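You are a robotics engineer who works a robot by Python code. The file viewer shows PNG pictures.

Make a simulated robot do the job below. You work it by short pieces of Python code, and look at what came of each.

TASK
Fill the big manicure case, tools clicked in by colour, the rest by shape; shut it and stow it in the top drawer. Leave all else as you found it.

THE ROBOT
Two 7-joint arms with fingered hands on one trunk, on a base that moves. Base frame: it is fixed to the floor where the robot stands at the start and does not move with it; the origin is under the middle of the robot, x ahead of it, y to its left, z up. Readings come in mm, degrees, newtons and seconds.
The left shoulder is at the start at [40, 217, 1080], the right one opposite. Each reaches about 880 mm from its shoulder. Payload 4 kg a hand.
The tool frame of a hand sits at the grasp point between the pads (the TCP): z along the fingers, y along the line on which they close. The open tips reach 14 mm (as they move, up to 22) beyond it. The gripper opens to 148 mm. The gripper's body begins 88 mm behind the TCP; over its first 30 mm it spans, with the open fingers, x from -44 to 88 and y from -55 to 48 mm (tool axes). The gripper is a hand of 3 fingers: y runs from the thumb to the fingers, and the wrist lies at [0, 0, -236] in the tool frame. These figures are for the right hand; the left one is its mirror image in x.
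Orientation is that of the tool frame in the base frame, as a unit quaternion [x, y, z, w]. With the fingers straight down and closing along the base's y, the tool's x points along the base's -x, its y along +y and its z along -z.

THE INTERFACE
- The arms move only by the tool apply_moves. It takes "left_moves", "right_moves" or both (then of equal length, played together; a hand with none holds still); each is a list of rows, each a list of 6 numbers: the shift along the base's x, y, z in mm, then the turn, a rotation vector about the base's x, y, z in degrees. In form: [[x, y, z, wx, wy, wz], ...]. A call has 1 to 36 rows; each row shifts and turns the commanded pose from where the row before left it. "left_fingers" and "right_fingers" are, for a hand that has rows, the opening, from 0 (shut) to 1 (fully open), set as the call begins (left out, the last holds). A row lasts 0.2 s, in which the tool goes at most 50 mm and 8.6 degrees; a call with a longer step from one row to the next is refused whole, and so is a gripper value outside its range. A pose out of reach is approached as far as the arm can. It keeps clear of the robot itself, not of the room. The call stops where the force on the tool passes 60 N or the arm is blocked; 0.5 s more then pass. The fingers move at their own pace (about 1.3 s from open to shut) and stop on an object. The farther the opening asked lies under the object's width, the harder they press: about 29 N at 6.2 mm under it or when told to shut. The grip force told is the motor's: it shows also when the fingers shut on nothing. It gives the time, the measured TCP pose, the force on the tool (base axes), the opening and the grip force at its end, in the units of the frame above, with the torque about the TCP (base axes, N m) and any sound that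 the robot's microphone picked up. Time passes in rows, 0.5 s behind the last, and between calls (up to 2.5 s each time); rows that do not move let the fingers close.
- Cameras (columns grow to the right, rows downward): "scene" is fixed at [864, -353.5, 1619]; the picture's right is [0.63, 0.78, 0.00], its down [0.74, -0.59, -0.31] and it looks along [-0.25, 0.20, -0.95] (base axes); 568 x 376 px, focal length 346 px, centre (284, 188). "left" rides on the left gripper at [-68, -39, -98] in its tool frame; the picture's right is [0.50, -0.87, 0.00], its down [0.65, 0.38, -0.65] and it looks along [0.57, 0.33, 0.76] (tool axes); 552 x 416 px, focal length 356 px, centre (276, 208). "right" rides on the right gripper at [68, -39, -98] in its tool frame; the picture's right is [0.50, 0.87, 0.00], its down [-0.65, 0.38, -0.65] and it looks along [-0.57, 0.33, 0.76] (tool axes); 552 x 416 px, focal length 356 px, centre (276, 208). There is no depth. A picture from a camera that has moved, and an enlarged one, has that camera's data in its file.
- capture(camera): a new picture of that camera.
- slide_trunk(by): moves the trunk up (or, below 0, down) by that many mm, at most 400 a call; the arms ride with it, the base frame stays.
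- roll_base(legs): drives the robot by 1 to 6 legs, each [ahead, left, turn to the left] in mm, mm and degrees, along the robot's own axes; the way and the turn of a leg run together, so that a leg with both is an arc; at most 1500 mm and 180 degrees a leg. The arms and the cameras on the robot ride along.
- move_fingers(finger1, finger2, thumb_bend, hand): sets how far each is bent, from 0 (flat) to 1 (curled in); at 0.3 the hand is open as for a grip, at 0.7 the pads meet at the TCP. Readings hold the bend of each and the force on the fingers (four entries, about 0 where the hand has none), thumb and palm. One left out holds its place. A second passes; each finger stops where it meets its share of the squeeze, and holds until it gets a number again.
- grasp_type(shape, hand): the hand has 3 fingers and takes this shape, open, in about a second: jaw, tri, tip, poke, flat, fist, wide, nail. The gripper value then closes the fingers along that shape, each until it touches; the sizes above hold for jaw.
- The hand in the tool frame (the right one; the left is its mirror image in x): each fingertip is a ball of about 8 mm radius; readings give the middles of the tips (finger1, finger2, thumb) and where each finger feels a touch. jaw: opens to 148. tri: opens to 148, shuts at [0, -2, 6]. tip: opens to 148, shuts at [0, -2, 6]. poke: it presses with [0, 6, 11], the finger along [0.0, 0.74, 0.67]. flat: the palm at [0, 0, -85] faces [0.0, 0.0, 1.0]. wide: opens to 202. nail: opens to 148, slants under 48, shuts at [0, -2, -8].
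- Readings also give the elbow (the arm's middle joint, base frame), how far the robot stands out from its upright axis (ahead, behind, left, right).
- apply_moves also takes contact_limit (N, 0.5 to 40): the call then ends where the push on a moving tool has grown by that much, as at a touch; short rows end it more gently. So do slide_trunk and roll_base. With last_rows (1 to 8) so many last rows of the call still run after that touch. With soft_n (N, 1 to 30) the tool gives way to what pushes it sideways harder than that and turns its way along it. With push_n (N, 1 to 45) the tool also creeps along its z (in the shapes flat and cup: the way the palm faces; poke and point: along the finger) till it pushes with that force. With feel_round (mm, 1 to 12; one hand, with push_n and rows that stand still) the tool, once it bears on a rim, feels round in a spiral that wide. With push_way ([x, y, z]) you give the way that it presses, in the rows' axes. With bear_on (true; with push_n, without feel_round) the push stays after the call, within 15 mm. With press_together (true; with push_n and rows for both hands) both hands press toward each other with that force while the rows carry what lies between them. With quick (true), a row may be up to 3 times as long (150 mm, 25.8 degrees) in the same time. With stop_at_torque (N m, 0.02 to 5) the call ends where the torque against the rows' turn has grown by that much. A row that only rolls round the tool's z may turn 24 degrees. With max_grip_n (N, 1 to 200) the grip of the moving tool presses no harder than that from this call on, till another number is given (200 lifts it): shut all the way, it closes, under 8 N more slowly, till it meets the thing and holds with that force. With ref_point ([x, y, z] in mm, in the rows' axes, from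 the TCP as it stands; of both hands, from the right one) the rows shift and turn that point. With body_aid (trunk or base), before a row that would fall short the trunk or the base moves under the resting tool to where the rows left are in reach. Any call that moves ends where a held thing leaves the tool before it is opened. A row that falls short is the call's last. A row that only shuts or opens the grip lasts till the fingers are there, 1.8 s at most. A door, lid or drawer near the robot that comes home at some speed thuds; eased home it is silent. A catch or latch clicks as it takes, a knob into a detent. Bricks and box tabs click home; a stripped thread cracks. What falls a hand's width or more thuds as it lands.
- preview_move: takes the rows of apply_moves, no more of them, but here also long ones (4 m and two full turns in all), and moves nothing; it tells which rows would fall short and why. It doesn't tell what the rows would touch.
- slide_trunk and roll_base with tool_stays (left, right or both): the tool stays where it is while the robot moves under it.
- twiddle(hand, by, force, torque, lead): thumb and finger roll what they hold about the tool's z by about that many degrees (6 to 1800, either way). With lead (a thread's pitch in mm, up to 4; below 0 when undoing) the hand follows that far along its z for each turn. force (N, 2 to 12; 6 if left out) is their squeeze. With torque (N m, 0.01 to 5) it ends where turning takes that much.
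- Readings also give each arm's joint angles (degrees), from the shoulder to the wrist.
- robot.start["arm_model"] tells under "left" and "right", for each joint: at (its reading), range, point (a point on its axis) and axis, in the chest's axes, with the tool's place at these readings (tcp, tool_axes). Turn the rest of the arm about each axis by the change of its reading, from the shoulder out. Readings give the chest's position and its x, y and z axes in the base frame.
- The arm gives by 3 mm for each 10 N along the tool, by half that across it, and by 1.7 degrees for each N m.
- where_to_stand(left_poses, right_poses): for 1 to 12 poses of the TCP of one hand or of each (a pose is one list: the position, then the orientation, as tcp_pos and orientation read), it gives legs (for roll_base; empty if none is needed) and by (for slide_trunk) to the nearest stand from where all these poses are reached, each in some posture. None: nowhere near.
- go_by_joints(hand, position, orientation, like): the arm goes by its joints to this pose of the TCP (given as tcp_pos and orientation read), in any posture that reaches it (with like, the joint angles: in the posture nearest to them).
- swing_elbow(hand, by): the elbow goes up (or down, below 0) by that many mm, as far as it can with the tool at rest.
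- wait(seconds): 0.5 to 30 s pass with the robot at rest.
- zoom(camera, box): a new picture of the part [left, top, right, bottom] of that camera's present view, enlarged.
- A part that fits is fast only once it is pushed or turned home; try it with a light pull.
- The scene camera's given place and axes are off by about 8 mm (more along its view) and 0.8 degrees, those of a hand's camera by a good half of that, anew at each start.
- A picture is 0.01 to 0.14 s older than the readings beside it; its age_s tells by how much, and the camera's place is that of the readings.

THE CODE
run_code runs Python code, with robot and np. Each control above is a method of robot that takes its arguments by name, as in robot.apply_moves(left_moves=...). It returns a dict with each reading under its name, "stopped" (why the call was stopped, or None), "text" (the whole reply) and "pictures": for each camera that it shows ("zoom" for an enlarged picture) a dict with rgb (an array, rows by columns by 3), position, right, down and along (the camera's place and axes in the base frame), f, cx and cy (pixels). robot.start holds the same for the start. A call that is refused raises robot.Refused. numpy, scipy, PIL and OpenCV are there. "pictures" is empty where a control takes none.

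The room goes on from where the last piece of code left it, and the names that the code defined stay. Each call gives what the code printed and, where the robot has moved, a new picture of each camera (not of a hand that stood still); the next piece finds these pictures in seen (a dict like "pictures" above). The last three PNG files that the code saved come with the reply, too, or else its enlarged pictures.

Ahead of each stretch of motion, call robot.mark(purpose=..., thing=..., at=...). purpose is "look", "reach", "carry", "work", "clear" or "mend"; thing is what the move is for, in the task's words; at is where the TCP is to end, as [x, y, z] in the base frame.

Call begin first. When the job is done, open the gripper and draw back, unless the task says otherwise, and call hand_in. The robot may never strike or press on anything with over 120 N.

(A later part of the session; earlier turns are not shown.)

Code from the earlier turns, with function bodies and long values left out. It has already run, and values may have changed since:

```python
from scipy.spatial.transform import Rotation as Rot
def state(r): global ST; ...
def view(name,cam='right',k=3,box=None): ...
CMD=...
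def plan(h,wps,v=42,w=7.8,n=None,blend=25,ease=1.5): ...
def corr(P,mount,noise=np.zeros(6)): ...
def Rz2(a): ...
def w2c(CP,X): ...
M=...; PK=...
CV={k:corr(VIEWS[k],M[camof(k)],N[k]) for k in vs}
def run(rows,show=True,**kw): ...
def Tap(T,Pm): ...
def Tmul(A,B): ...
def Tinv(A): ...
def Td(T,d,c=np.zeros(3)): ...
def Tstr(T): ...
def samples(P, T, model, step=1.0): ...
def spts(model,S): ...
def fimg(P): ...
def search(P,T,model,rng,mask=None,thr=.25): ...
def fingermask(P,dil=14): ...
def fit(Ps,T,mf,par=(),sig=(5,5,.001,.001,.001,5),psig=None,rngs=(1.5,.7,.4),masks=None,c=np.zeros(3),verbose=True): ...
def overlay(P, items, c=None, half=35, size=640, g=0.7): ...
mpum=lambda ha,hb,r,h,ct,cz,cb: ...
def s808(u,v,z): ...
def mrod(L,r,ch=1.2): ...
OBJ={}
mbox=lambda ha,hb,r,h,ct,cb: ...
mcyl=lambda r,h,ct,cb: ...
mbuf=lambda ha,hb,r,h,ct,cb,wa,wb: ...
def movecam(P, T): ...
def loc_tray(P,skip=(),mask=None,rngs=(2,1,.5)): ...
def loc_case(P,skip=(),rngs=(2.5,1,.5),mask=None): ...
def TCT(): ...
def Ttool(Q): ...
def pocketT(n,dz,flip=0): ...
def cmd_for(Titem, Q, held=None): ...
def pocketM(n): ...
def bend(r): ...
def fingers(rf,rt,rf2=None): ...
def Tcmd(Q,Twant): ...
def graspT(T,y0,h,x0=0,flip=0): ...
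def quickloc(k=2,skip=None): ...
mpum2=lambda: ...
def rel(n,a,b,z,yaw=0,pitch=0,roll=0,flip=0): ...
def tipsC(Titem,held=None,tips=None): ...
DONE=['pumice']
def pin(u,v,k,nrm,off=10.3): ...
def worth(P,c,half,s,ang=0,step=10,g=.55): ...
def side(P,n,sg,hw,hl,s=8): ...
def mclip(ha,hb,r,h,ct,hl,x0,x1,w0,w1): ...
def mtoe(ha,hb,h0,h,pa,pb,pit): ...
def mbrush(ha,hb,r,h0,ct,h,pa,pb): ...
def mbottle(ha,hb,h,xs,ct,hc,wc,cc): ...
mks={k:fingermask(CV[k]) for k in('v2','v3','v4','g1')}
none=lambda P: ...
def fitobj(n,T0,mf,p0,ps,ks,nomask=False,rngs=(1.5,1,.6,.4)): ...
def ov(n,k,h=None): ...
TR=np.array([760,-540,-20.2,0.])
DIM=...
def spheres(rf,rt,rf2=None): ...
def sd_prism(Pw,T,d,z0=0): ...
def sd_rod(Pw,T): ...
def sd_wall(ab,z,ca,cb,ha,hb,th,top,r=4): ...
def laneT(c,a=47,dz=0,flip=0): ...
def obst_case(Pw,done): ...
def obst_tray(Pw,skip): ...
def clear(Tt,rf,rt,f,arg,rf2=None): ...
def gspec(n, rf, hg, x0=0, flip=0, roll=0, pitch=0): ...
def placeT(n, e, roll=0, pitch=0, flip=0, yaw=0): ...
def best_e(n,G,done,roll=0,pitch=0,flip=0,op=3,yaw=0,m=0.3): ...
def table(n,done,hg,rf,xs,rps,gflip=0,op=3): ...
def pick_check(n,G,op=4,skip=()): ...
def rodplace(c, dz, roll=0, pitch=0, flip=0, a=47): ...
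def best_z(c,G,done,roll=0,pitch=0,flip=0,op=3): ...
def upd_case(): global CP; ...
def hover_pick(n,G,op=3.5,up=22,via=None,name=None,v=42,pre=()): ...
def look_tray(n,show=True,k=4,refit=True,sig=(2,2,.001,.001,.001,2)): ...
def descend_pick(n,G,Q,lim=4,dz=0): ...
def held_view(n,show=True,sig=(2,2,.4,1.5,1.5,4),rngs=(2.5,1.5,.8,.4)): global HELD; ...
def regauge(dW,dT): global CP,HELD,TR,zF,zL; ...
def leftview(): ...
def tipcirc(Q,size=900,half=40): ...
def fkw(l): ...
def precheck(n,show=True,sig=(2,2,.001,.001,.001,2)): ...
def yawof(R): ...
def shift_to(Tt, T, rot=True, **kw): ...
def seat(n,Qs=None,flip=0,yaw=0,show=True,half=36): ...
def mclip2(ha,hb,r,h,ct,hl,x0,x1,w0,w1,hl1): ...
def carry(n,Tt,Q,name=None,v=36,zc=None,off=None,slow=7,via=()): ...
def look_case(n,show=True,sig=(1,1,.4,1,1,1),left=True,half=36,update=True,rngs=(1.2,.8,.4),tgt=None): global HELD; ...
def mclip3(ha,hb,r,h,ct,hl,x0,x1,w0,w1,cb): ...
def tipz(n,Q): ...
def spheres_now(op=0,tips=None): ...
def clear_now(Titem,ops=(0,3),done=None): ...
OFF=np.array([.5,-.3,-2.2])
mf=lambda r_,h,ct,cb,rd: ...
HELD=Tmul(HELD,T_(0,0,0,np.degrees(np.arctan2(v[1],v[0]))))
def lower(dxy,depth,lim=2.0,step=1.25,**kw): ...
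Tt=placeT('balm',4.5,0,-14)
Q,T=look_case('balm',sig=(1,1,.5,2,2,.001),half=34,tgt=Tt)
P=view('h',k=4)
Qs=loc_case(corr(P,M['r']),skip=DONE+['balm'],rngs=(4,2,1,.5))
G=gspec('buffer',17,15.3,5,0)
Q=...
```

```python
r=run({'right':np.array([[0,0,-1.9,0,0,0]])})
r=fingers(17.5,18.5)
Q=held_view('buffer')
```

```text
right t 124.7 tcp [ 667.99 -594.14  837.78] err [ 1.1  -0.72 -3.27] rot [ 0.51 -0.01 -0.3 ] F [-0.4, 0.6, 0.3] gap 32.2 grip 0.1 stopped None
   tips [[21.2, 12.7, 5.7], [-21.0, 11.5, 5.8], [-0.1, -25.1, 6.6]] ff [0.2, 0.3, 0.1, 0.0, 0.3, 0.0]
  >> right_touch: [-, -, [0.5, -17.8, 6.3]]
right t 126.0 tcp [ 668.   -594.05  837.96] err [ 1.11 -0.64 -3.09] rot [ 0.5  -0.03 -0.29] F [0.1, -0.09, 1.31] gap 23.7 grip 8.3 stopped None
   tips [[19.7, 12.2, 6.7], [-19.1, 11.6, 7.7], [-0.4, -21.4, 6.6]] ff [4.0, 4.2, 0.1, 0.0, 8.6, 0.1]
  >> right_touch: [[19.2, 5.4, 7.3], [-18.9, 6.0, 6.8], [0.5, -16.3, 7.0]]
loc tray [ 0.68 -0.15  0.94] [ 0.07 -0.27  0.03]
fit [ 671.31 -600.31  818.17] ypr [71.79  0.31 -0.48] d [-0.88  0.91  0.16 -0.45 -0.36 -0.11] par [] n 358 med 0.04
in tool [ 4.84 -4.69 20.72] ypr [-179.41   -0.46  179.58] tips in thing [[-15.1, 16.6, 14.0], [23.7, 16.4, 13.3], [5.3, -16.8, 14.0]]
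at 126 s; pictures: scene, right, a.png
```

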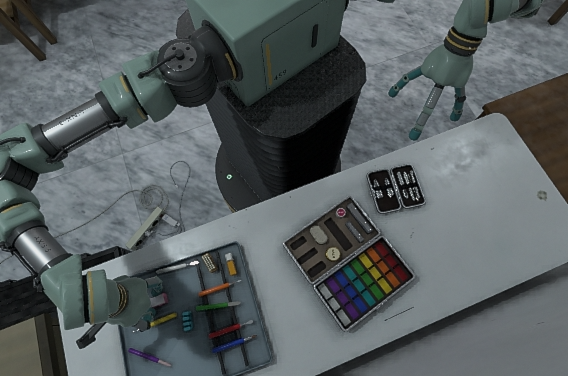

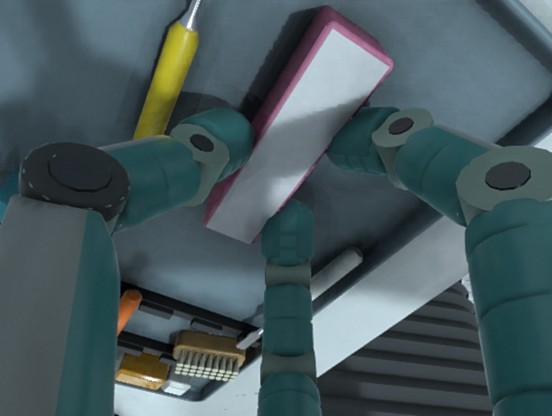

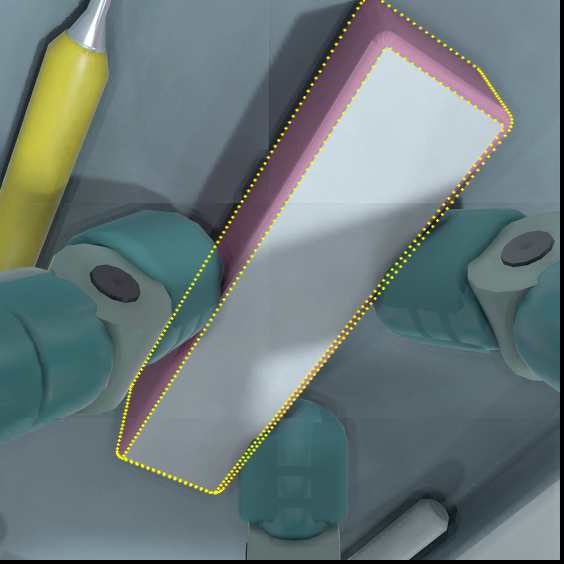

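```python
def gspec(n,cl,hg,x0=0,flip=0,roll=0,pitch=0):
    # returns tool pose in the thing's frame, contact radii of fingers and thumb, and the open radius for cl mm of room
    hb=DIM[n][1] if n in DIM else 4.5;ro=(2*hb+14+2*cl)/1.5;y0=-ro/4+.5
    rt=-y0+hb+5.7;rf=2*(y0+hb+5.9-1)
    R=Rot.from_euler('ZYX',[flip,0,0],degrees=True)*Rot.from_euler('XY',[roll,pitch],degrees=True)*Rot.from_quat([0,1,0,0])
    return (np.array([x0,0,hg])-R.apply([0,y0,6.2]),R),rf,rt,ro
def hover_pick(n,G,up=22,via=None,name=None,v=42,pre=()):
    Tt=Tmul(OBJ[n]['T'],G[0]);p=Tt[0]-OFF;p0=CMD['right'][0]
    robot.mark(purpose='reach',thing=name or n,at=p.tolist())
    zc=max(880,p[2]+up+12)
    wps=list(pre)+([([p0[0],p0[1],zc],None)] if not pre else [])+(via or [])+[([p[0],p[1],zc],Tt[1]),(p+[0,0,up+4],Tt[1])]
    rows=np.r_[plan('right',wps,v=v,blend=22,ease=2),[[0,0,-2.5,0,0,0],[0,0,-1.5,0,0,0]]]
    return run({'right':rows},right_fingers=float(2*(G[3]-8)/148))
def pick_check(n,G,skip=(),T=None):
    Tt=Tmul(OBJ[n]['T'] if T is None else T,G[0]);print(n,'hand yaw %.0f'%yawof(Tt[1]),'open',clear(Tt,G[3],G[3],obst_tray,[n,*skip]),'shut',clear(Tt,G[1],G[2],obst_tray,[n,*skip]))
for pi in(-3,-5,-7):
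    for ro in(0,4): print(pi,ro,[(e,clear_now(placeT('buffer',e,ro,pi))) for e in(5,)])
Tt=placeT('buffer',-3,0,-5)
r=carry('buffer',Tt,Q,'buffer block',off=np.array([1.8,-1.2,-3.8]))
if not r['stopped']: Q,T=look_case('buffer',sig=(1.5,1.5,1,2,2,2),rngs=(2,1.2,.8,.4),half=52,tgt=Tt)
```

```text
-3 0 [(5, [(-0.8, 'glue'), (0.2, 'smallclip'), (1.9, 'pumice')])]
-3 4 [(5, [(1.5, 'glue'), (2.1, 'smallclip'), (0.7, 'pumice')])]
-5 0 [(5, [(-0.6, 'glue'), (1.5, 'smallclip'), (2.1, 'pumice')])]
-5 4 [(5, [(1.4, 'glue'), (3.5, 'smallclip'), (1.1, 'pumice')])]
-7 0 [(5, [(-0.4, 'glue'), (3.0, 'smallclip'), (2.3, 'pumice')])]
-7 4 [(5, [(1.5, 'glue'), (4.9, 'smallclip'), (1.3, 'pumice')])]
right t 130.8 tcp [ 816.99 -163.43  851.41] err [ 0.44 -0.2  -3.57] rot [ 0.14 -0.05  0.01] F [0.3, 0.9, -1.1] gap 23.0 grip 8.1 stopped None
   tips [[19.7, 12.2, 6.7], [-19.1, 11.6, 7.7], [1.1, -20.9, 7.1]] ff [4.1, 4.3, 0.1, 0.0, 8.4, 0.1]
  >> right_touch: [[19.1, 6.1, 7.3], [-18.0, 5.2, 7.0], [-0.2, -16.0, 7.3]]
loc case [ 1.13 -1.4  -0.8 ] [-0.03  0.13 -0.03] n 492 med 0.03
tool-cmd [ 1.74 -1.52 -4.2 ]
loc case [-0.33  1.01  0.59] [-0.05 -0.04 -0.13] n 631 med 0.12
carried [-0.08 -0.42  6.26] ypr [ 0.35 -4.83 -0.21] 
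seen    [ 0.32 -0.44  5.75] ypr [ 0.59 -5.37 -0.14]
target  [0.   0.   6.64] ypr [-0. -5.  0.]
at 131 s; pictures: scene, right, a.png
```

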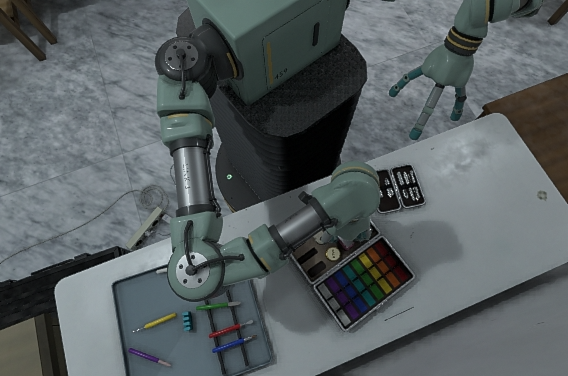

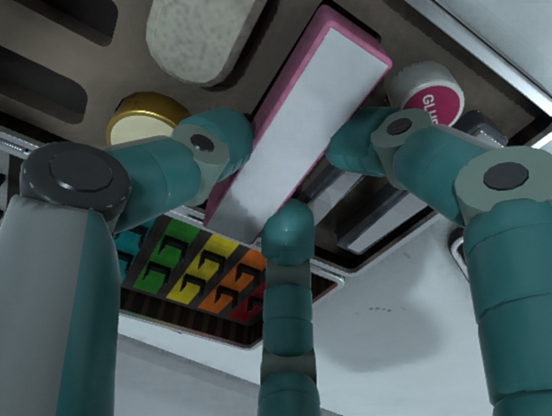

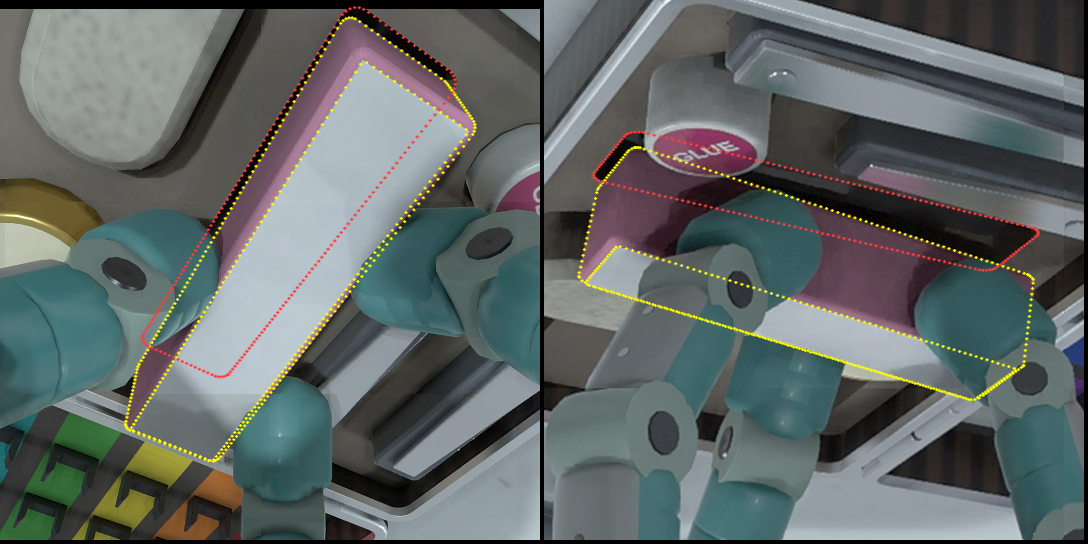

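```python
def lower_to(Tt,T,lim=2.0,step=1.25,**kw):
    dR=Tt[1]*T[1].inv();tool=Tmul(T,Tinv(HELD))[0];d=np.r_[Tt[0]+dR.apply(tool-T[0])-tool,np.degrees(dR.as_rotvec())];print('lower',d)
    n=max(3,int(np.ceil(abs(d[2])/step)));rows=np.zeros((n,6));rows[:,2]=d[2]/n
    for k,f in enumerate((.65,.35)): rows[k,[0,1,3,4,5]]=d[[0,1,3,4,5]]*f
    return run({'right':rows},contact_limit=lim,**kw)
Tt=placeT('buffer',4.8,2,-4);r=lower_to(Tt,T,max_grip_n=6)
Q,T=look_case('buffer',sig=(1,1,.5,2,2,1),half=52,tgt=Tt);print(clear_now(T))
```

```text
lower [ 0.36 -0.33 -7.21  2.22  1.24 -0.41]
right t 132.6 tcp [ 819.19 -165.02  843.56] err [ 2.27 -1.47 -4.21] rot [-0.04 -0.44 -0.14] F [-0.6, 0.3, 0.0] gap 23.8 grip 6.7 stopped None
   tips [[19.2, 12.3, 8.0], [-18.7, 12.4, 7.6], [-0.4, -22.4, 6.9]] ff [3.3, 3.4, 0.0, 0.0, 6.5, 0.1]
  >> right_touch: [[19.0, 6.5, 8.0], [-18.9, 5.7, 6.8], [-0.6, -16.0, 8.7]]
loc case [-0.64 -0.91 -0.1 ] [-0.1  -0.06 -0.02] n 452 med 0.01
tool-cmd [ 1.53 -2.19 -4.32]
loc case [-0.3   1.1   0.51] [-0.03 -0.03 -0.13] n 599 med 0.11
carried [ 0.05 -0.62 -1.68] ypr [-0.15 -4.21  1.92] 
seen    [ 0.02 -0.69 -2.05] ypr [-0.17 -3.94  1.77]
target  [ 0.15  0.08 -1.56] ypr [ 0. -4.  2.]
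[(1.3, 'glue'), (2.7, 'smallclip'), (0.2, 'pumice')]
at 133 s; pictures: scene, right, a.png
```

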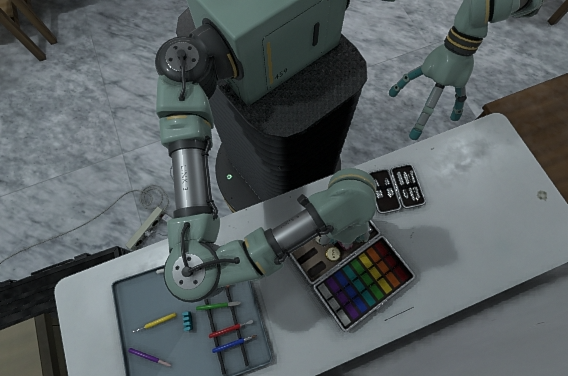

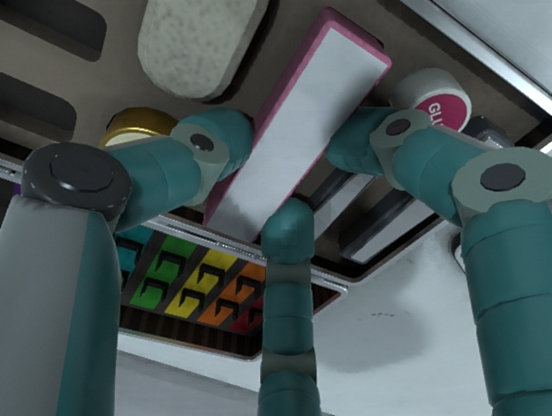

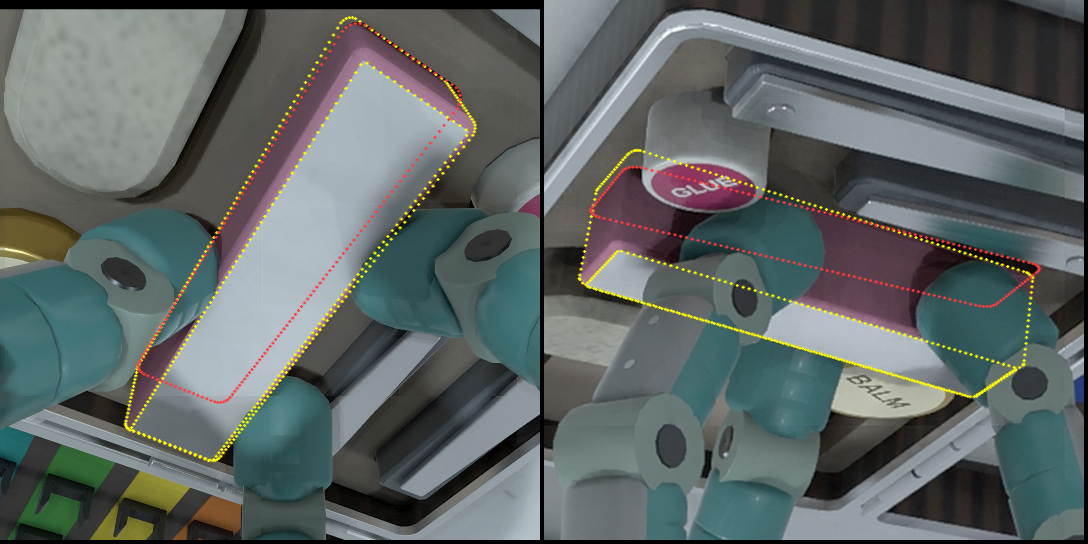

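```python
robot.mark(purpose='clear',thing='buffer block',at=(CMD['right'][0]+[0,0,30]).tolist())
r=fingers(25,23.5)
P=view('h',k=4);Qs=loc_case(corr(P,M['r']),skip=DONE+['buffer'],rngs=(4,2,1,.5));seat('buffer',[Qs,leftview()],0,half=52)
DONE.append('buffer')
o=OBJ['bottle'];print(w2c(TR,o['T'][0]))
G=gspec('bottle',1.4,11.3,3,0);print(G[1:])
def offs(T,b,dz=0): return (T[0]+np.r_[Rz2(TR[2])@[0,b],dz],T[1])
for b,dz in((-1,6),(0,5),(1,4),(2,2.5),(3,0),(3.5,0)): print(b,dz,end=' ');pick_check('bottle',G,T=offs(o['T'],b,dz))
table('bottle',DONE,10.5,1.4,[0,3,6],[(0,0)]) if 0 else None
for x0 in(0,3,6): print(x0,best_e('bottle',gspec('bottle',2,10.5,x0)[:3],DONE))
```

```text
right t 133.7 tcp [ 818.89 -164.93  843.55] err [ 1.97 -1.37 -4.22] rot [-0.04 -0.43 -0.14] F [0.06, 0.27, 0.0] gap 30.6 grip 0.0 stopped None
   tips [[22.7, 14.0, 8.1], [-20.8, 13.2, 6.9], [0.2, -26.7, 7.2]] ff [0.2, 0.0, 0.1, 0.1, 0.0, 0.1]
loc case [-0.59 -0.92 -0.06] [-0.08 -0.07 -0.01] n 444 med 0.02
loc case [-0.16  1.13  0.25] [-0.02 -0.02 -0.11] n 602 med 0.11
seat buffer [-0.76  0.91 -6.98] ypr [-0.03 -0.14  5.11]
[[-90.84 108.83]]
(15.06666666666667, 17.866666666666667, 21.066666666666666)
-1 6 bottle hand yaw -21 open [(5.8, 'rim'), (6.2, 'rim'), (0.6, 'rail85')] shut [(8.2, 'rim'), (8.5, 'rim'), (2.1, 'rail85')]
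0 5 bottle hand yaw -21 open [(4.4, 'rim'), (4.8, 'rim'), (0.0, 'rail85')] shut [(6.8, 'rim'), (7.1, 'rim'), (1.9, 'rail85')]
1 4 bottle hand yaw -21 open [(3.0, 'rim'), (3.3, 'rim'), (-0.3, 'rail85')] shut [(5.4, 'rim'), (5.7, 'rim'), (2.0, 'rail85')]
2 2.5 bottle hand yaw -21 open [(1.2, 'rim'), (1.6, 'rim'), (-0.6, 'rail85')] shut [(3.7, 'rim'), (4.0, 'rim'), (2.1, 'rail85')]
3 0 bottle hand yaw -21 open [(-1.1, 'rim'), (-0.6, 'rim'), (-0.8, 'rail85')] shut [(1.7, 'rim'), (2.1, 'rim'), (2.0, 'rail85')]
3.5 0 bottle hand yaw -21 open [(-1.5, 'rim'), (-1.0, 'rim'), (-0.3, 'rail85')] shut [(1.3, 'rim'), (1.6, 'rim'), (2.4, 'rail85')]
0 (1.0, 'wall')
3 (2.5, 'floor')
6 (2.0, 'pumice')
at 134 s; pictures: scene, right, b.png
```

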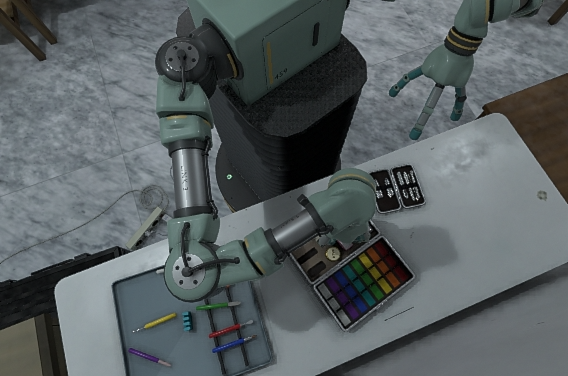

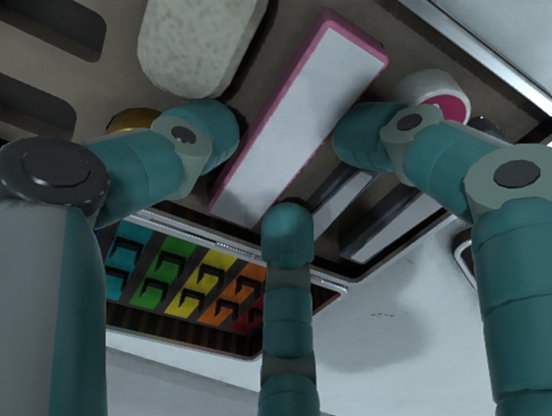

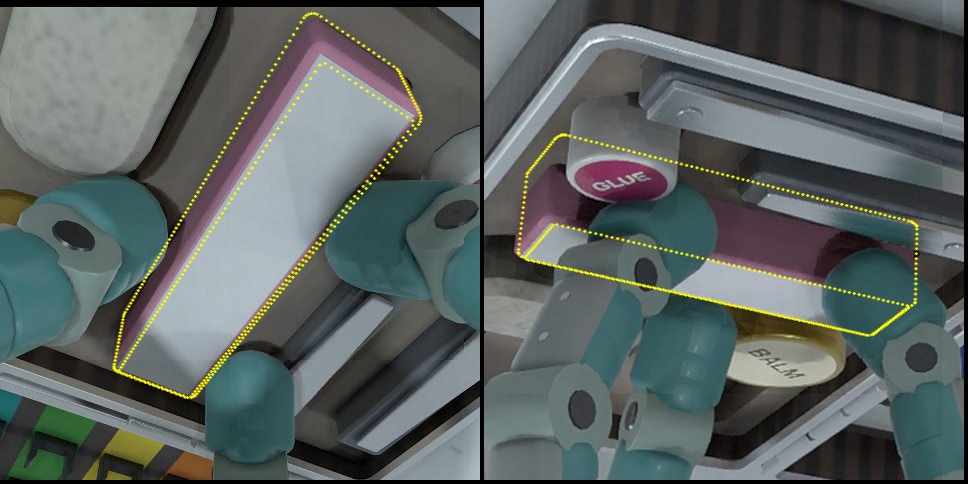

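```python
G=gspec('bottle',1.1,11.2,3,0)
OFF=np.array([.8,-1,-2.8])
r=hover_pick('bottle',G,up=20,name='oil bottle')
SC=upd_case()
Q=look_tray('bottle')
```

```text
right t 137.1 tcp [ 719.36 -401.24  855.3 ] err [ 0.45  0.08 -2.8 ] rot [ 0.03 -0.07  0.16] F [-0.1, -0.6, 0.6] gap 25.1 grip 0.0 stopped None
   tips [[17.3, 10.3, 6.2], [-18.6, 11.7, 5.3], [0.1, -21.7, 5.8]] ff [0.1, 0.0, 0.0, 0.0, 0.0, 0.0]
case [ 872.23 -192.63   -3.75] moved [-0.   -0.01  0.  ] n 999 med 0.05
loc tray [ 0.8  -1.76 -0.17] [ 0.03  0.02 -0.02]
tool-cmd [ 1.28 -1.71 -2.96]
fit [ 715.32 -405.58  817.9 ] ypr [-20.95   0.    -0.  ] d [ 0.09  0.02  0.   -0.    0.    0.09] par [] n 159 med 0.08
at 137 s; pictures: scene, right, a.png
```

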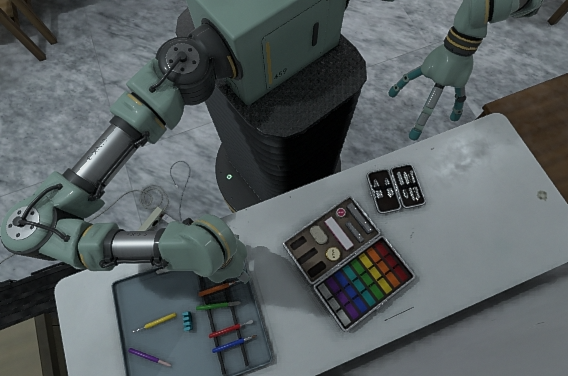

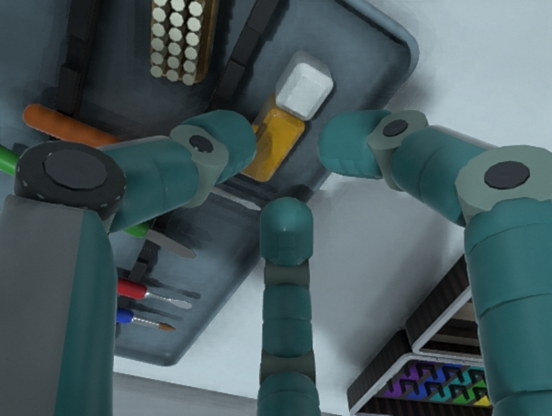

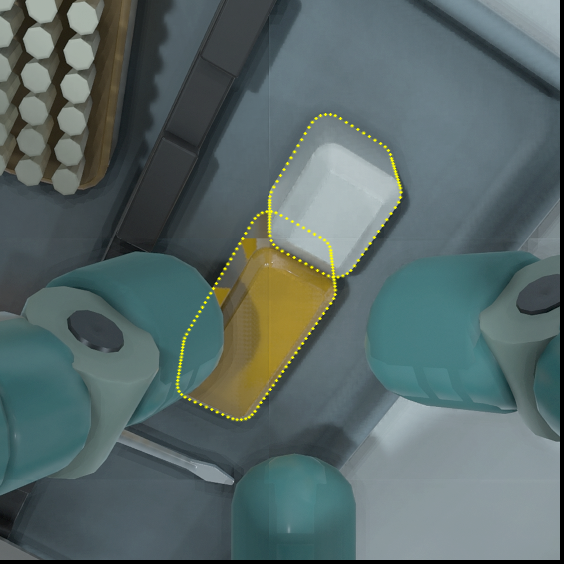

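```python
CV['t8']=Q;mks['t8']=fingermask(Q);o=OBJ['bottle']
fitobj('bottle',o['T'],mbottle,o['par'],(.3,.2,.5,.5,.3,.5,.2,.3),('s','v2','t8'),rngs=(.8,.4));o=OBJ['bottle']
wps=[]
for b,dz in((.3,15),(.3,6.5),(1.2,4),(2.4,2),(3.2,-.3)): wps.append(Tcmd(Q,Tmul(offs(o['T'],b,dz),G[0])))
rows=plan('right',wps,v=3.5,w=4,blend=1,ease=0)
r=run({'right':rows},contact_limit=4,max_grip_n=8)
o['T']=offs(o['T'],1.5)
Q=precheck('bottle')
```

```text
bottle fit [ 715.29 -405.61  817.9 ] ypr [-21.   0.  -0.] d [-0.02 -0.03  0.   -0.    0.   -0.05] par [24.92  7.43 15.48 -7.04  0.97 16.15  7.44  2.45] n 501 med 0.05
right t 138.9 tcp [ 720.96 -398.24  834.54] err [ 1.37 -0.62 -3.41] rot [ 0.11 -0.11 -0.17] F [-0.3, -1.0, 0.0] gap 25.0 grip 0.1 stopped None
   tips [[17.3, 10.3, 6.2], [-18.6, 11.7, 5.3], [0.1, -21.7, 5.8]] ff [0.0, 0.0, 0.1, 0.0, 0.0, 0.1]
loc tray [0.53 0.05 1.52] [ 0.   -0.07  0.26]
fit [ 716.37 -403.27  817.9 ] ypr [-18.89   0.    -0.  ] d [ 0.56  0.93  0.   -0.   -0.    2.11] par [] n 113 med 0.11
tool-cmd [ 1.84 -0.89 -1.97] tips in thing [[-13.5, 17.3, 11.9], [22.4, 17.0, 12.8], [2.1, -15.5, 12.3]]
at 139 s; pictures: scene, right, a.png
```

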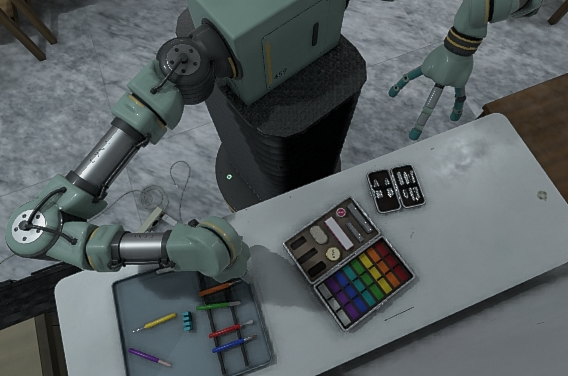

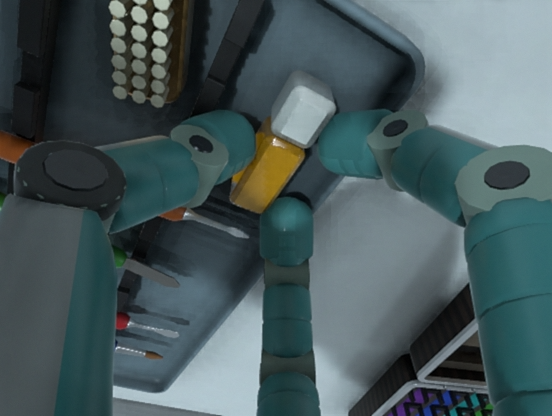

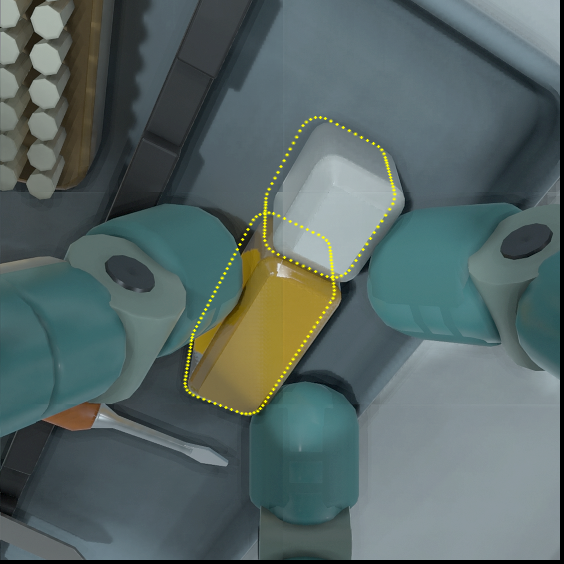

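```python
o['T']=Td(o['T'],np.array([.5,.9,0,0,0,-2]))
T,_=fit([Q],o['T'],lambda:o['m'],masks=[fingermask(Q)],sig=(2,2,.001,.001,.001,2),rngs=(1.5,.8,.4));o['T']=T
print(Tap(Tinv(T),Tap(Ttool(Q),np.array(ST['right_fingertips']))))
r=run({'right':np.array([[0,0,-1.6,0,0,0]])})
r=fingers(12,14.5)
Q=held_view('bottle')
```

```text
fit [ 716.79 -402.14  817.9 ] ypr [-20.54  -0.    -0.  ] d [-0.08  0.24  0.   -0.   -0.    0.35] par [] n 148 med 0.07
[[-14.03  15.66  11.93]
 [ 21.89  16.38  12.77]
 [  2.57 -16.66  12.25]]
right t 139.4 tcp [ 721.05 -398.27  833.53] err [ 1.45 -0.65 -2.83] rot [ 0.08 -0.1  -0.15] F [-0.3, 0.3, -0.4] gap 25.0 grip 0.2 stopped None
   tips [[17.3, 10.3, 6.2], [-18.6, 11.7, 5.3], [0.1, -21.7, 5.8]] ff [0.0, 0.1, 0.1, 0.0, 0.2, 0.0]
right t 140.5 tcp [ 721.19 -398.19  833.96] err [ 1.6  -0.57 -2.39] rot [ 0.07 -0.13 -0.15] F [-0.2, -0.26, 1.51] gap 16.2 grip 4.8 stopped None
   tips [[15.9, 10.4, 6.9], [-15.8, 11.2, 7.1], [0.0, -15.7, 8.0]] ff [3.0, 2.4, 0.1, 0.0, 5.7, 0.0]
  >> right_touch: [[15.3, 5.7, 7.5], [-15.6, 5.5, 6.9], [-0.5, -10.3, 7.4]]
loc tray [ 0.52 -0.04  1.09] [-0.03 -0.07  0.16]
fit [ 717.47 -400.16  818.35] ypr [-21.41  -0.22  -2.8 ] d [ 0.83  2.44  0.44 -2.69  0.8  -0.87] par [] n 131 med 0.03
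in tool [ 3.19 -3.21 16.62] ypr [179.91   0.29 177.12] tips in thing [[-12.6, 13.1, 10.5], [19.1, 13.9, 10.1], [3.2, -12.9, 8.0]]
at 141 s; pictures: scene, right, a.png
```

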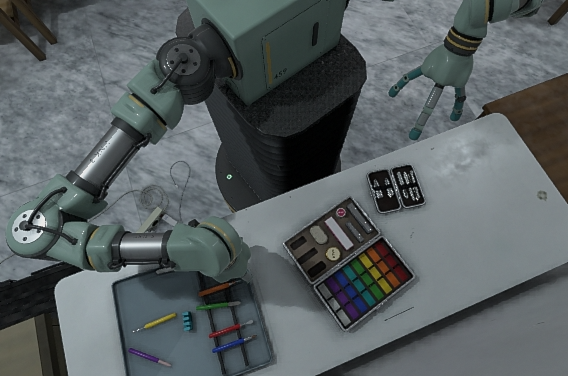

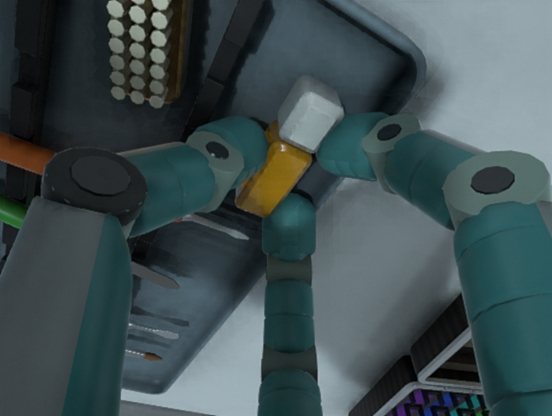

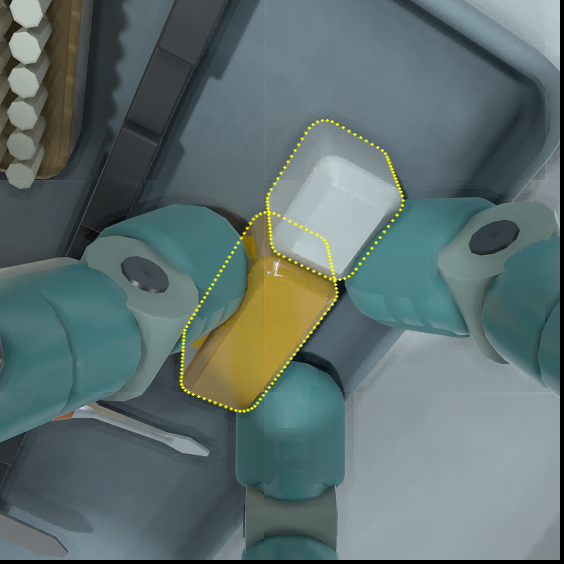

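```python
DIM['bottle']=(24.95,7.43,3,16)
for pi in(0,-4,4): print(pi,[(e,clear_now(placeT('bottle',e,0,pi))) for e in(2,3.5)])
Tt=placeT('bottle',-3.5,0,0)
r=carry('bottle',Tt,Q,'oil bottle',off=np.array([1.8,-1.4,-4.0]))
if not r['stopped']: Q,T=look_case('bottle',sig=(1.5,1.5,1,5,2,2),rngs=(2,1.2,.8,.4),half=38,tgt=Tt)
```

```text
0 [(2, [(0.3, 'wall'), (-0.1, 'pumice'), (-1.6, 'floor')]), (3.5, [(-0.7, 'wall'), (-1.0, 'pumice'), (-3.1, 'floor')])]
-4 [(2, [(-0.5, 'wall'), (3.0, 'pumice'), (0.2, 'floor')]), (3.5, [(-1.5, 'wall'), (2.1, 'pumice'), (-1.3, 'floor')])]
4 [(2, [(2.9, 'wall'), (-1.2, 'pumice'), (-0.3, 'floor')]), (3.5, [(2.0, 'wall'), (-2.3, 'pumice'), (-1.8, 'floor')])]
right t 145.3 tcp [ 808.66 -252.49  843.14] err [ 3.18  0.36 -4.53] rot [ 0.45  0.2  -0.29] F [0.2, -1.3, -1.0] gap 16.7 grip 4.3 stopped None
   tips [[15.9, 10.4, 7.9], [-15.8, 11.2, 7.1], [-0.2, -16.7, 6.0]] ff [2.1, 2.3, 0.0, 0.1, 4.2, 0.0]
  >> right_touch: [[16.0, 3.8, 7.0], [-15.5, 5.3, 7.2], [0.1, -11.2, 6.8]]
loc case [ 0.31 -1.88 -0.32] [-0.01 -0.02 -0.06] n 211 med 0.05
tool-cmd [ 3.38 -1.54 -4.82]
loc case [-0.44  0.73  0.8 ] [-0.07 -0.05 -0.12] n 635 med 0.12
carried [ 0.1  -1.55  2.65] ypr [ 0.08 -0.45  0.14] 
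seen    [ 0.39 -2.26  2.17] ypr [ 0.06 -2.01 -2.99]
target  [0.  0.  3.5] ypr [0. 0. 0.]
at 145 s; pictures: scene, right, a.png
```

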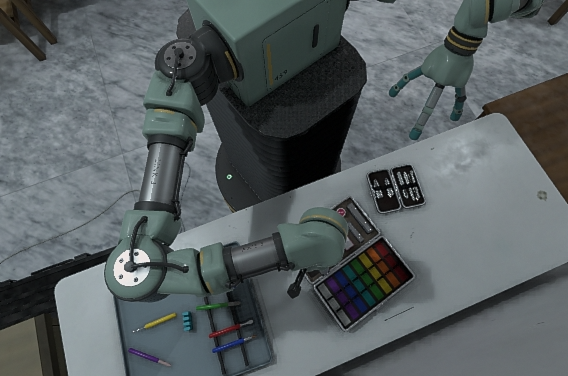

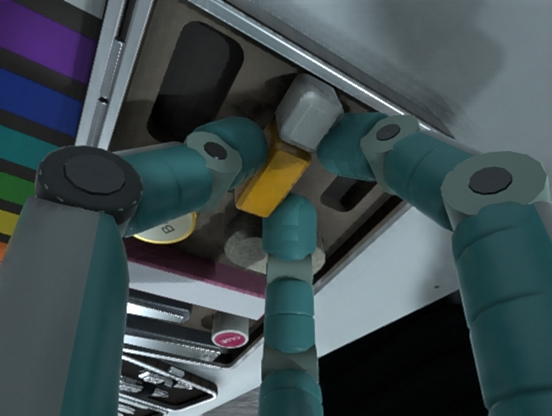

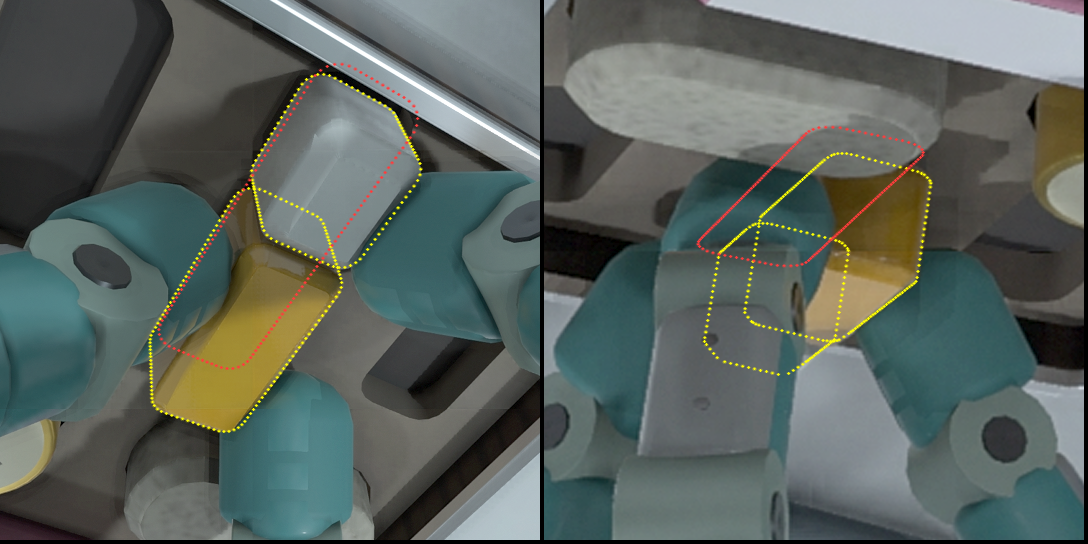

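```python
PK['bottle'][1]=-68.4;PK['bottle'][3]=25.6
Tt=placeT('bottle',-.8,-2,-2);r=shift_to(Tt,T)
Q,T=look_case('bottle',sig=(1,1,.5,2,1,1),half=38,tgt=Tt,show=False)
Tt=placeT('bottle',3.5,-2,-2);print(clear_now(Tt));r=lower_to(Tt,T,max_grip_n=6)
Q,T=look_case('bottle',sig=(1,1,.5,2,2,1),half=38,tgt=Tt);print(clear_now(T))
```

```text
shift [-1.94  0.36 -0.26  0.05  0.99 -0.02]
right t 146.0 tcp [ 805.85 -250.66  844.38] err [ 2.31  1.83 -3.03] rot [ 0.27 -0.09 -0.33] F [-0.8, 0.2, 0.3] gap 16.7 grip 4.0 stopped None
   tips [[15.9, 10.4, 7.9], [-15.8, 11.2, 7.1], [-0.2, -16.7, 6.0]] ff [2.1, 2.3, 0.0, 0.0, 4.3, 0.1]
  >> right_touch: [[16.1, 3.7, 7.7], [-16.0, 4.8, 7.0], [-0.3, -10.9, 6.5]]
loc case [ 0.82 -2.89 -1.31] [-0.08 -0.04 -0.11] n 175 med 0.05
tool-cmd [ 2.94 -1.01 -4.23]
loc case [-0.53  0.64  0.93] [-0.08 -0.05 -0.13] n 632 med 0.11
carried [0.47 0.39 2.47] ypr [ 0.03 -1.91 -2.27] 
seen    [0.45 0.34 2.51] ypr [ 0.1  -1.79 -2.65]
target  [0.   0.   1.87] ypr [-0. -2. -2.]
[(0.1, 'floor'), (0.1, 'pumice'), (-0.4, 'floor')]
lower [ 0.57 -0.49 -4.9   0.25  0.64 -0.08]
right t 148.1 tcp [ 804.96 -251.56  838.46] err [ 0.86  1.43 -4.05] rot [ 0.46  0.01 -0.19] F [0.7, 0.3, 0.2] gap 16.9 grip 3.6 stopped None
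   tips [[16.3, 10.2, 6.9], [-16.0, 9.9, 7.1], [-0.2, -16.7, 6.0]] ff [1.7, 1.7, 0.0, 0.0, 3.5, 0.1]
  >> right_touch: [[15.4, 3.8, 6.9], [-15.9, 4.1, 7.3], [0.4, -11.7, 7.6]]
loc case [ 1.28 -3.05 -0.89] [-0.06 -0.05 -0.02] n 156 med 0.05
tool-cmd [ 2.03 -1.54 -4.84]
loc case [-0.51  0.7   0.96] [-0.07 -0.06 -0.13] n 619 med 0.11
carried [-0.48  0.85 -3.05] ypr [ 0.05 -2.17 -1.88] 
seen    [-0.64  0.32 -2.75] ypr [ 0.08 -0.94 -1.85]
target  [ 0.05 -0.06 -2.43] ypr [-0. -2. -2.]
[(-0.4, 'wall'), (0.5, 'floor'), (-1.1, 'floor')]
at 148 s; pictures: scene, right, a.png
```

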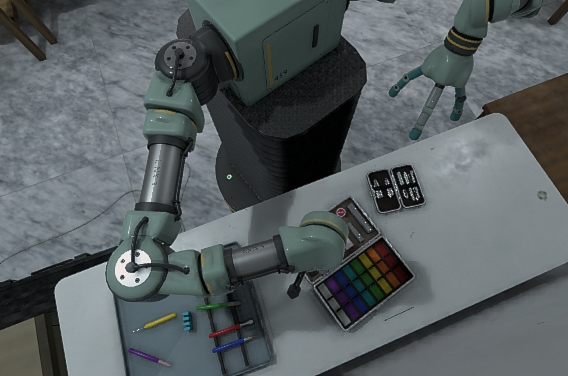

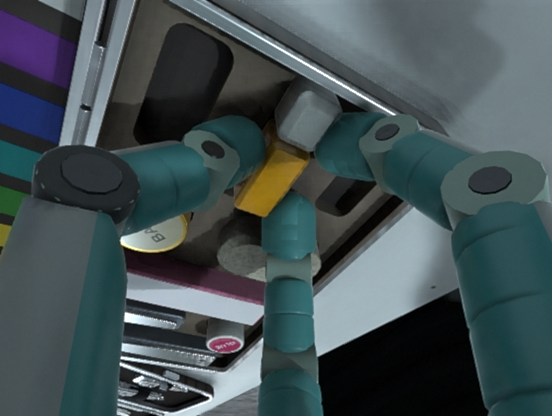

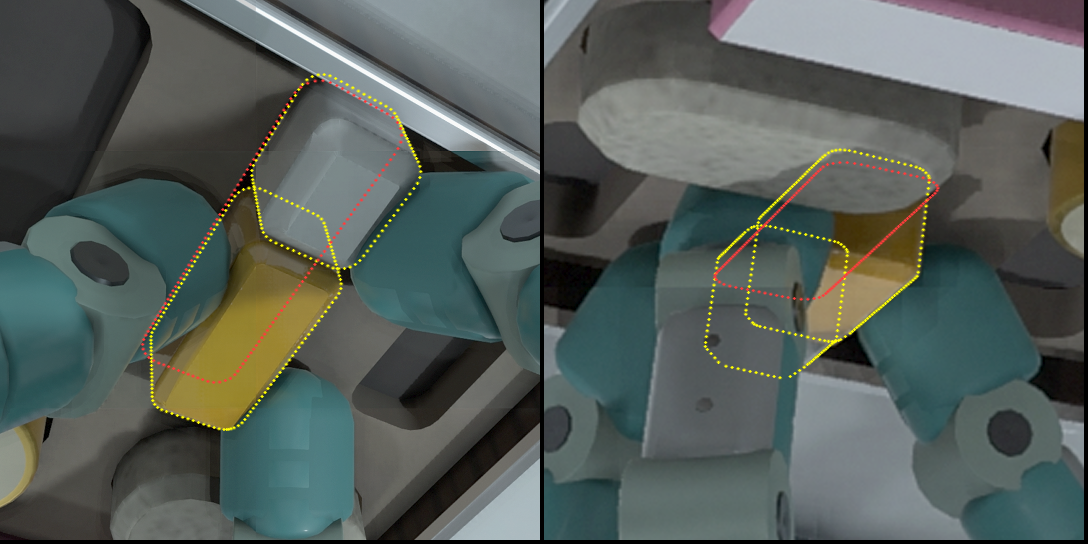

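```python
robot.mark(purpose='clear',thing='oil bottle',at=(CMD['right'][0]+[0,0,30]).tolist())
r=fingers(21,19.5)
DONE.append('bottle')
G=gspec('toe',2.8,16,0,180);print(G[1:]);pick_check('toe',G)
OFF=np.array([.6,-.3,-2.5])
r=hover_pick('toe',G,up=20,name='toe separator')
SC=upd_case();seat('bottle',[leftview(),SC],0)
Q=look_tray('toe')
```

```text
right t 149.6 tcp [ 804.97 -251.56  838.56] err [ 0.87  1.43 -3.95] rot [ 0.46  0.01 -0.2 ] F [0.18, 0.12, -0.13] gap 21.8 grip 0.0 stopped None
   tips [[17.9, 11.0, 6.4], [-17.2, 9.7, 6.3], [0.3, -20.7, 6.3]] ff [0.0, 0.0, 0.0, 0.0, 0.0, 0.0]
(14.733333333333334, 18.933333333333334, 23.53333333333333)
toe hand yaw 153 open [(8.4, 'floor'), (2.6, 'yellow'), (8.4, 'floor')] shut [(8.4, 'floor'), (6.2, 'yellow'), (8.4, 'floor')]
right t 153.7 tcp [ 753.28 -553.91  860.04] err [ 2.51 -0.08 -2.46] rot [ 0.27  0.7  -0.19] F [-0.4, 0.0, -0.3] gap 29.8 grip 0.1 stopped None
   tips [[20.2, 12.0, 5.7], [-19.6, 10.9, 5.7], [0.1, -22.8, 5.8]] ff [0.1, 0.1, 0.0, 0.0, 0.0, 0.0]
case [ 872.24 -192.62   -3.76] moved [ 0.01  0.01 -0.01] n 937 med 0.05
loc case [-0.    0.55  1.45] [ 0.05  0.02 -0.06] n 655 med 0.07
seat bottle [-0.29  0.78 -7.26] ypr [0.92 0.81 3.29]
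loc tray [-0.31 -0.65 -0.63] [0.01 0.02 0.06]
tool-cmd [ 2.23 -0.68 -3.11]
fit [ 754.01 -549.78  817.8 ] ypr [-27.35  -0.     0.  ] d [ 0.15 -0.43 -0.   -0.   -0.    0.12] par [] n 190 med 0.04
at 154 s; pictures: scene, right, b.png, a.png
```

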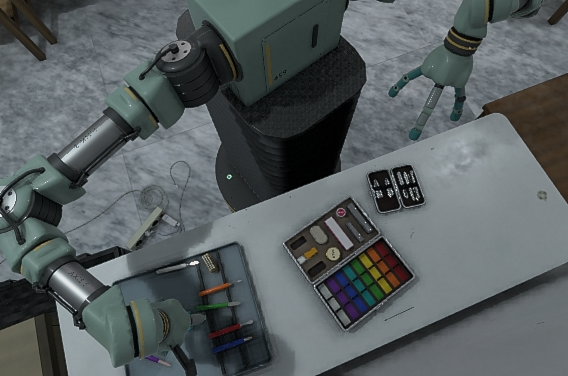

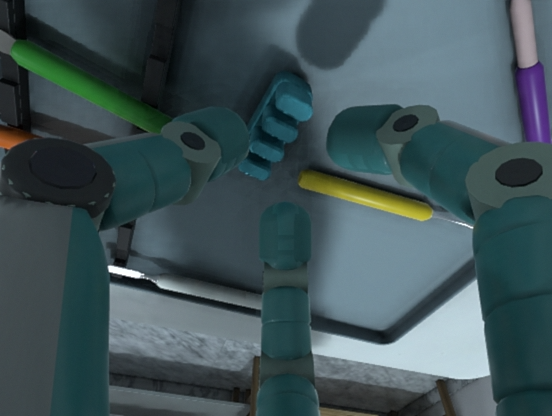

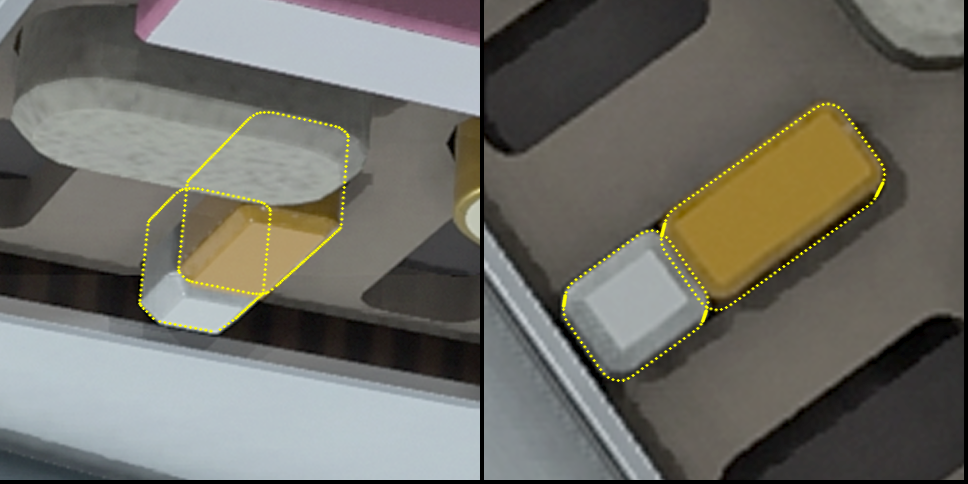

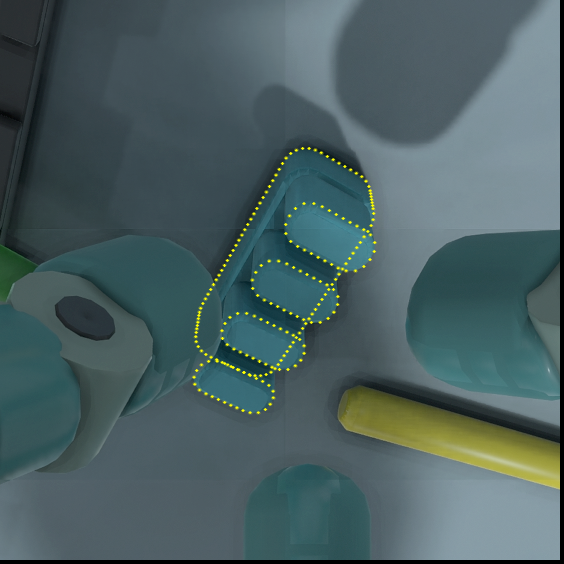

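```python
r=descend_pick('toe',G,Q,lim=3,dz=-.6)
Q=precheck('toe',show=False)
tz=tipz('toe',Q).mean()
if tz>16.4: r=run({'right':np.array([[0,0,15.8-tz,0,0,0]])})
r=fingers(G[1]-3,G[2]-3.8)
Q=held_view('toe')
```

```text
right t 155.3 tcp [ 751.91 -552.45  840.67] err [ 2.6   1.43 -1.84] rot [-0.08  0.49 -0.12] F [-0.3, 0.3, -0.2] gap 29.8 grip 0.0 stopped None
   tips [[20.2, 12.0, 5.7], [-19.6, 10.9, 5.7], [0.1, -22.8, 5.8]] ff [0.1, 0.0, 0.0, 0.0, 0.0, 0.0]
loc tray [ 0.16 -2.38 -0.43] [-0.08 -0.27  0.  ]
fit [ 753.97 -550.15  817.8 ] ypr [-27.55  -0.    -0.  ] d [-0.04 -0.37 -0.   -0.   -0.   -0.2 ] par [] n 199 med 0.05
tool-cmd [ 2.3  -0.81 -1.95] tips in thing [[20.3, -17.0, 17.1], [-19.5, -16.2, 17.1], [-0.0, 17.7, 16.9]]
right t 155.9 tcp [ 751.91 -553.44  839.25] err [ 2.6   0.45 -2.03] rot [-0.02  0.55 -0.05] F [-0.1, -0.8, 0.7] gap 29.8 grip 0.0 stopped None
   tips [[20.2, 12.0, 5.7], [-19.6, 10.9, 5.7], [0.1, -22.8, 5.8]] ff [0.1, 0.1, 0.0, 0.1, 0.1, 0.0]
right t 157.4 tcp [ 751.86 -553.58  839.41] err [ 2.55  0.3  -1.87] rot [-0.04  0.52 -0.05] F [-0.03, 0.04, 0.21] gap 14.0 grip 5.1 stopped None
   tips [[15.4, 9.2, 8.1], [-14.6, 10.0, 8.1], [0.4, -15.6, 7.2]] ff [2.5, 2.3, 0.0, 0.0, 4.6, 0.1]
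  >> right_touch: [[15.4, 2.2, 8.3], [-14.8, 4.8, 8.2], [0.1, -9.8, 6.8]]
loc tray [ 0.15 -0.78  0.36] [ 0.07 -0.16  0.12]
fit [ 753.25 -551.17  817.78] ypr [-25.98   0.14   0.67] d [-0.75 -1.13 -0.02  0.66 -0.18  1.57] par [] n 176 med 0.04
in tool [-0.15 -3.63 22.18] ypr [  -1.28   -0.29 -179.  ] tips in thing [[15.2, -12.9, 14.4], [-14.8, -13.1, 14.2], [0.7, 12.2, 14.8]]
at 157 s; pictures: scene, right, a.png
```

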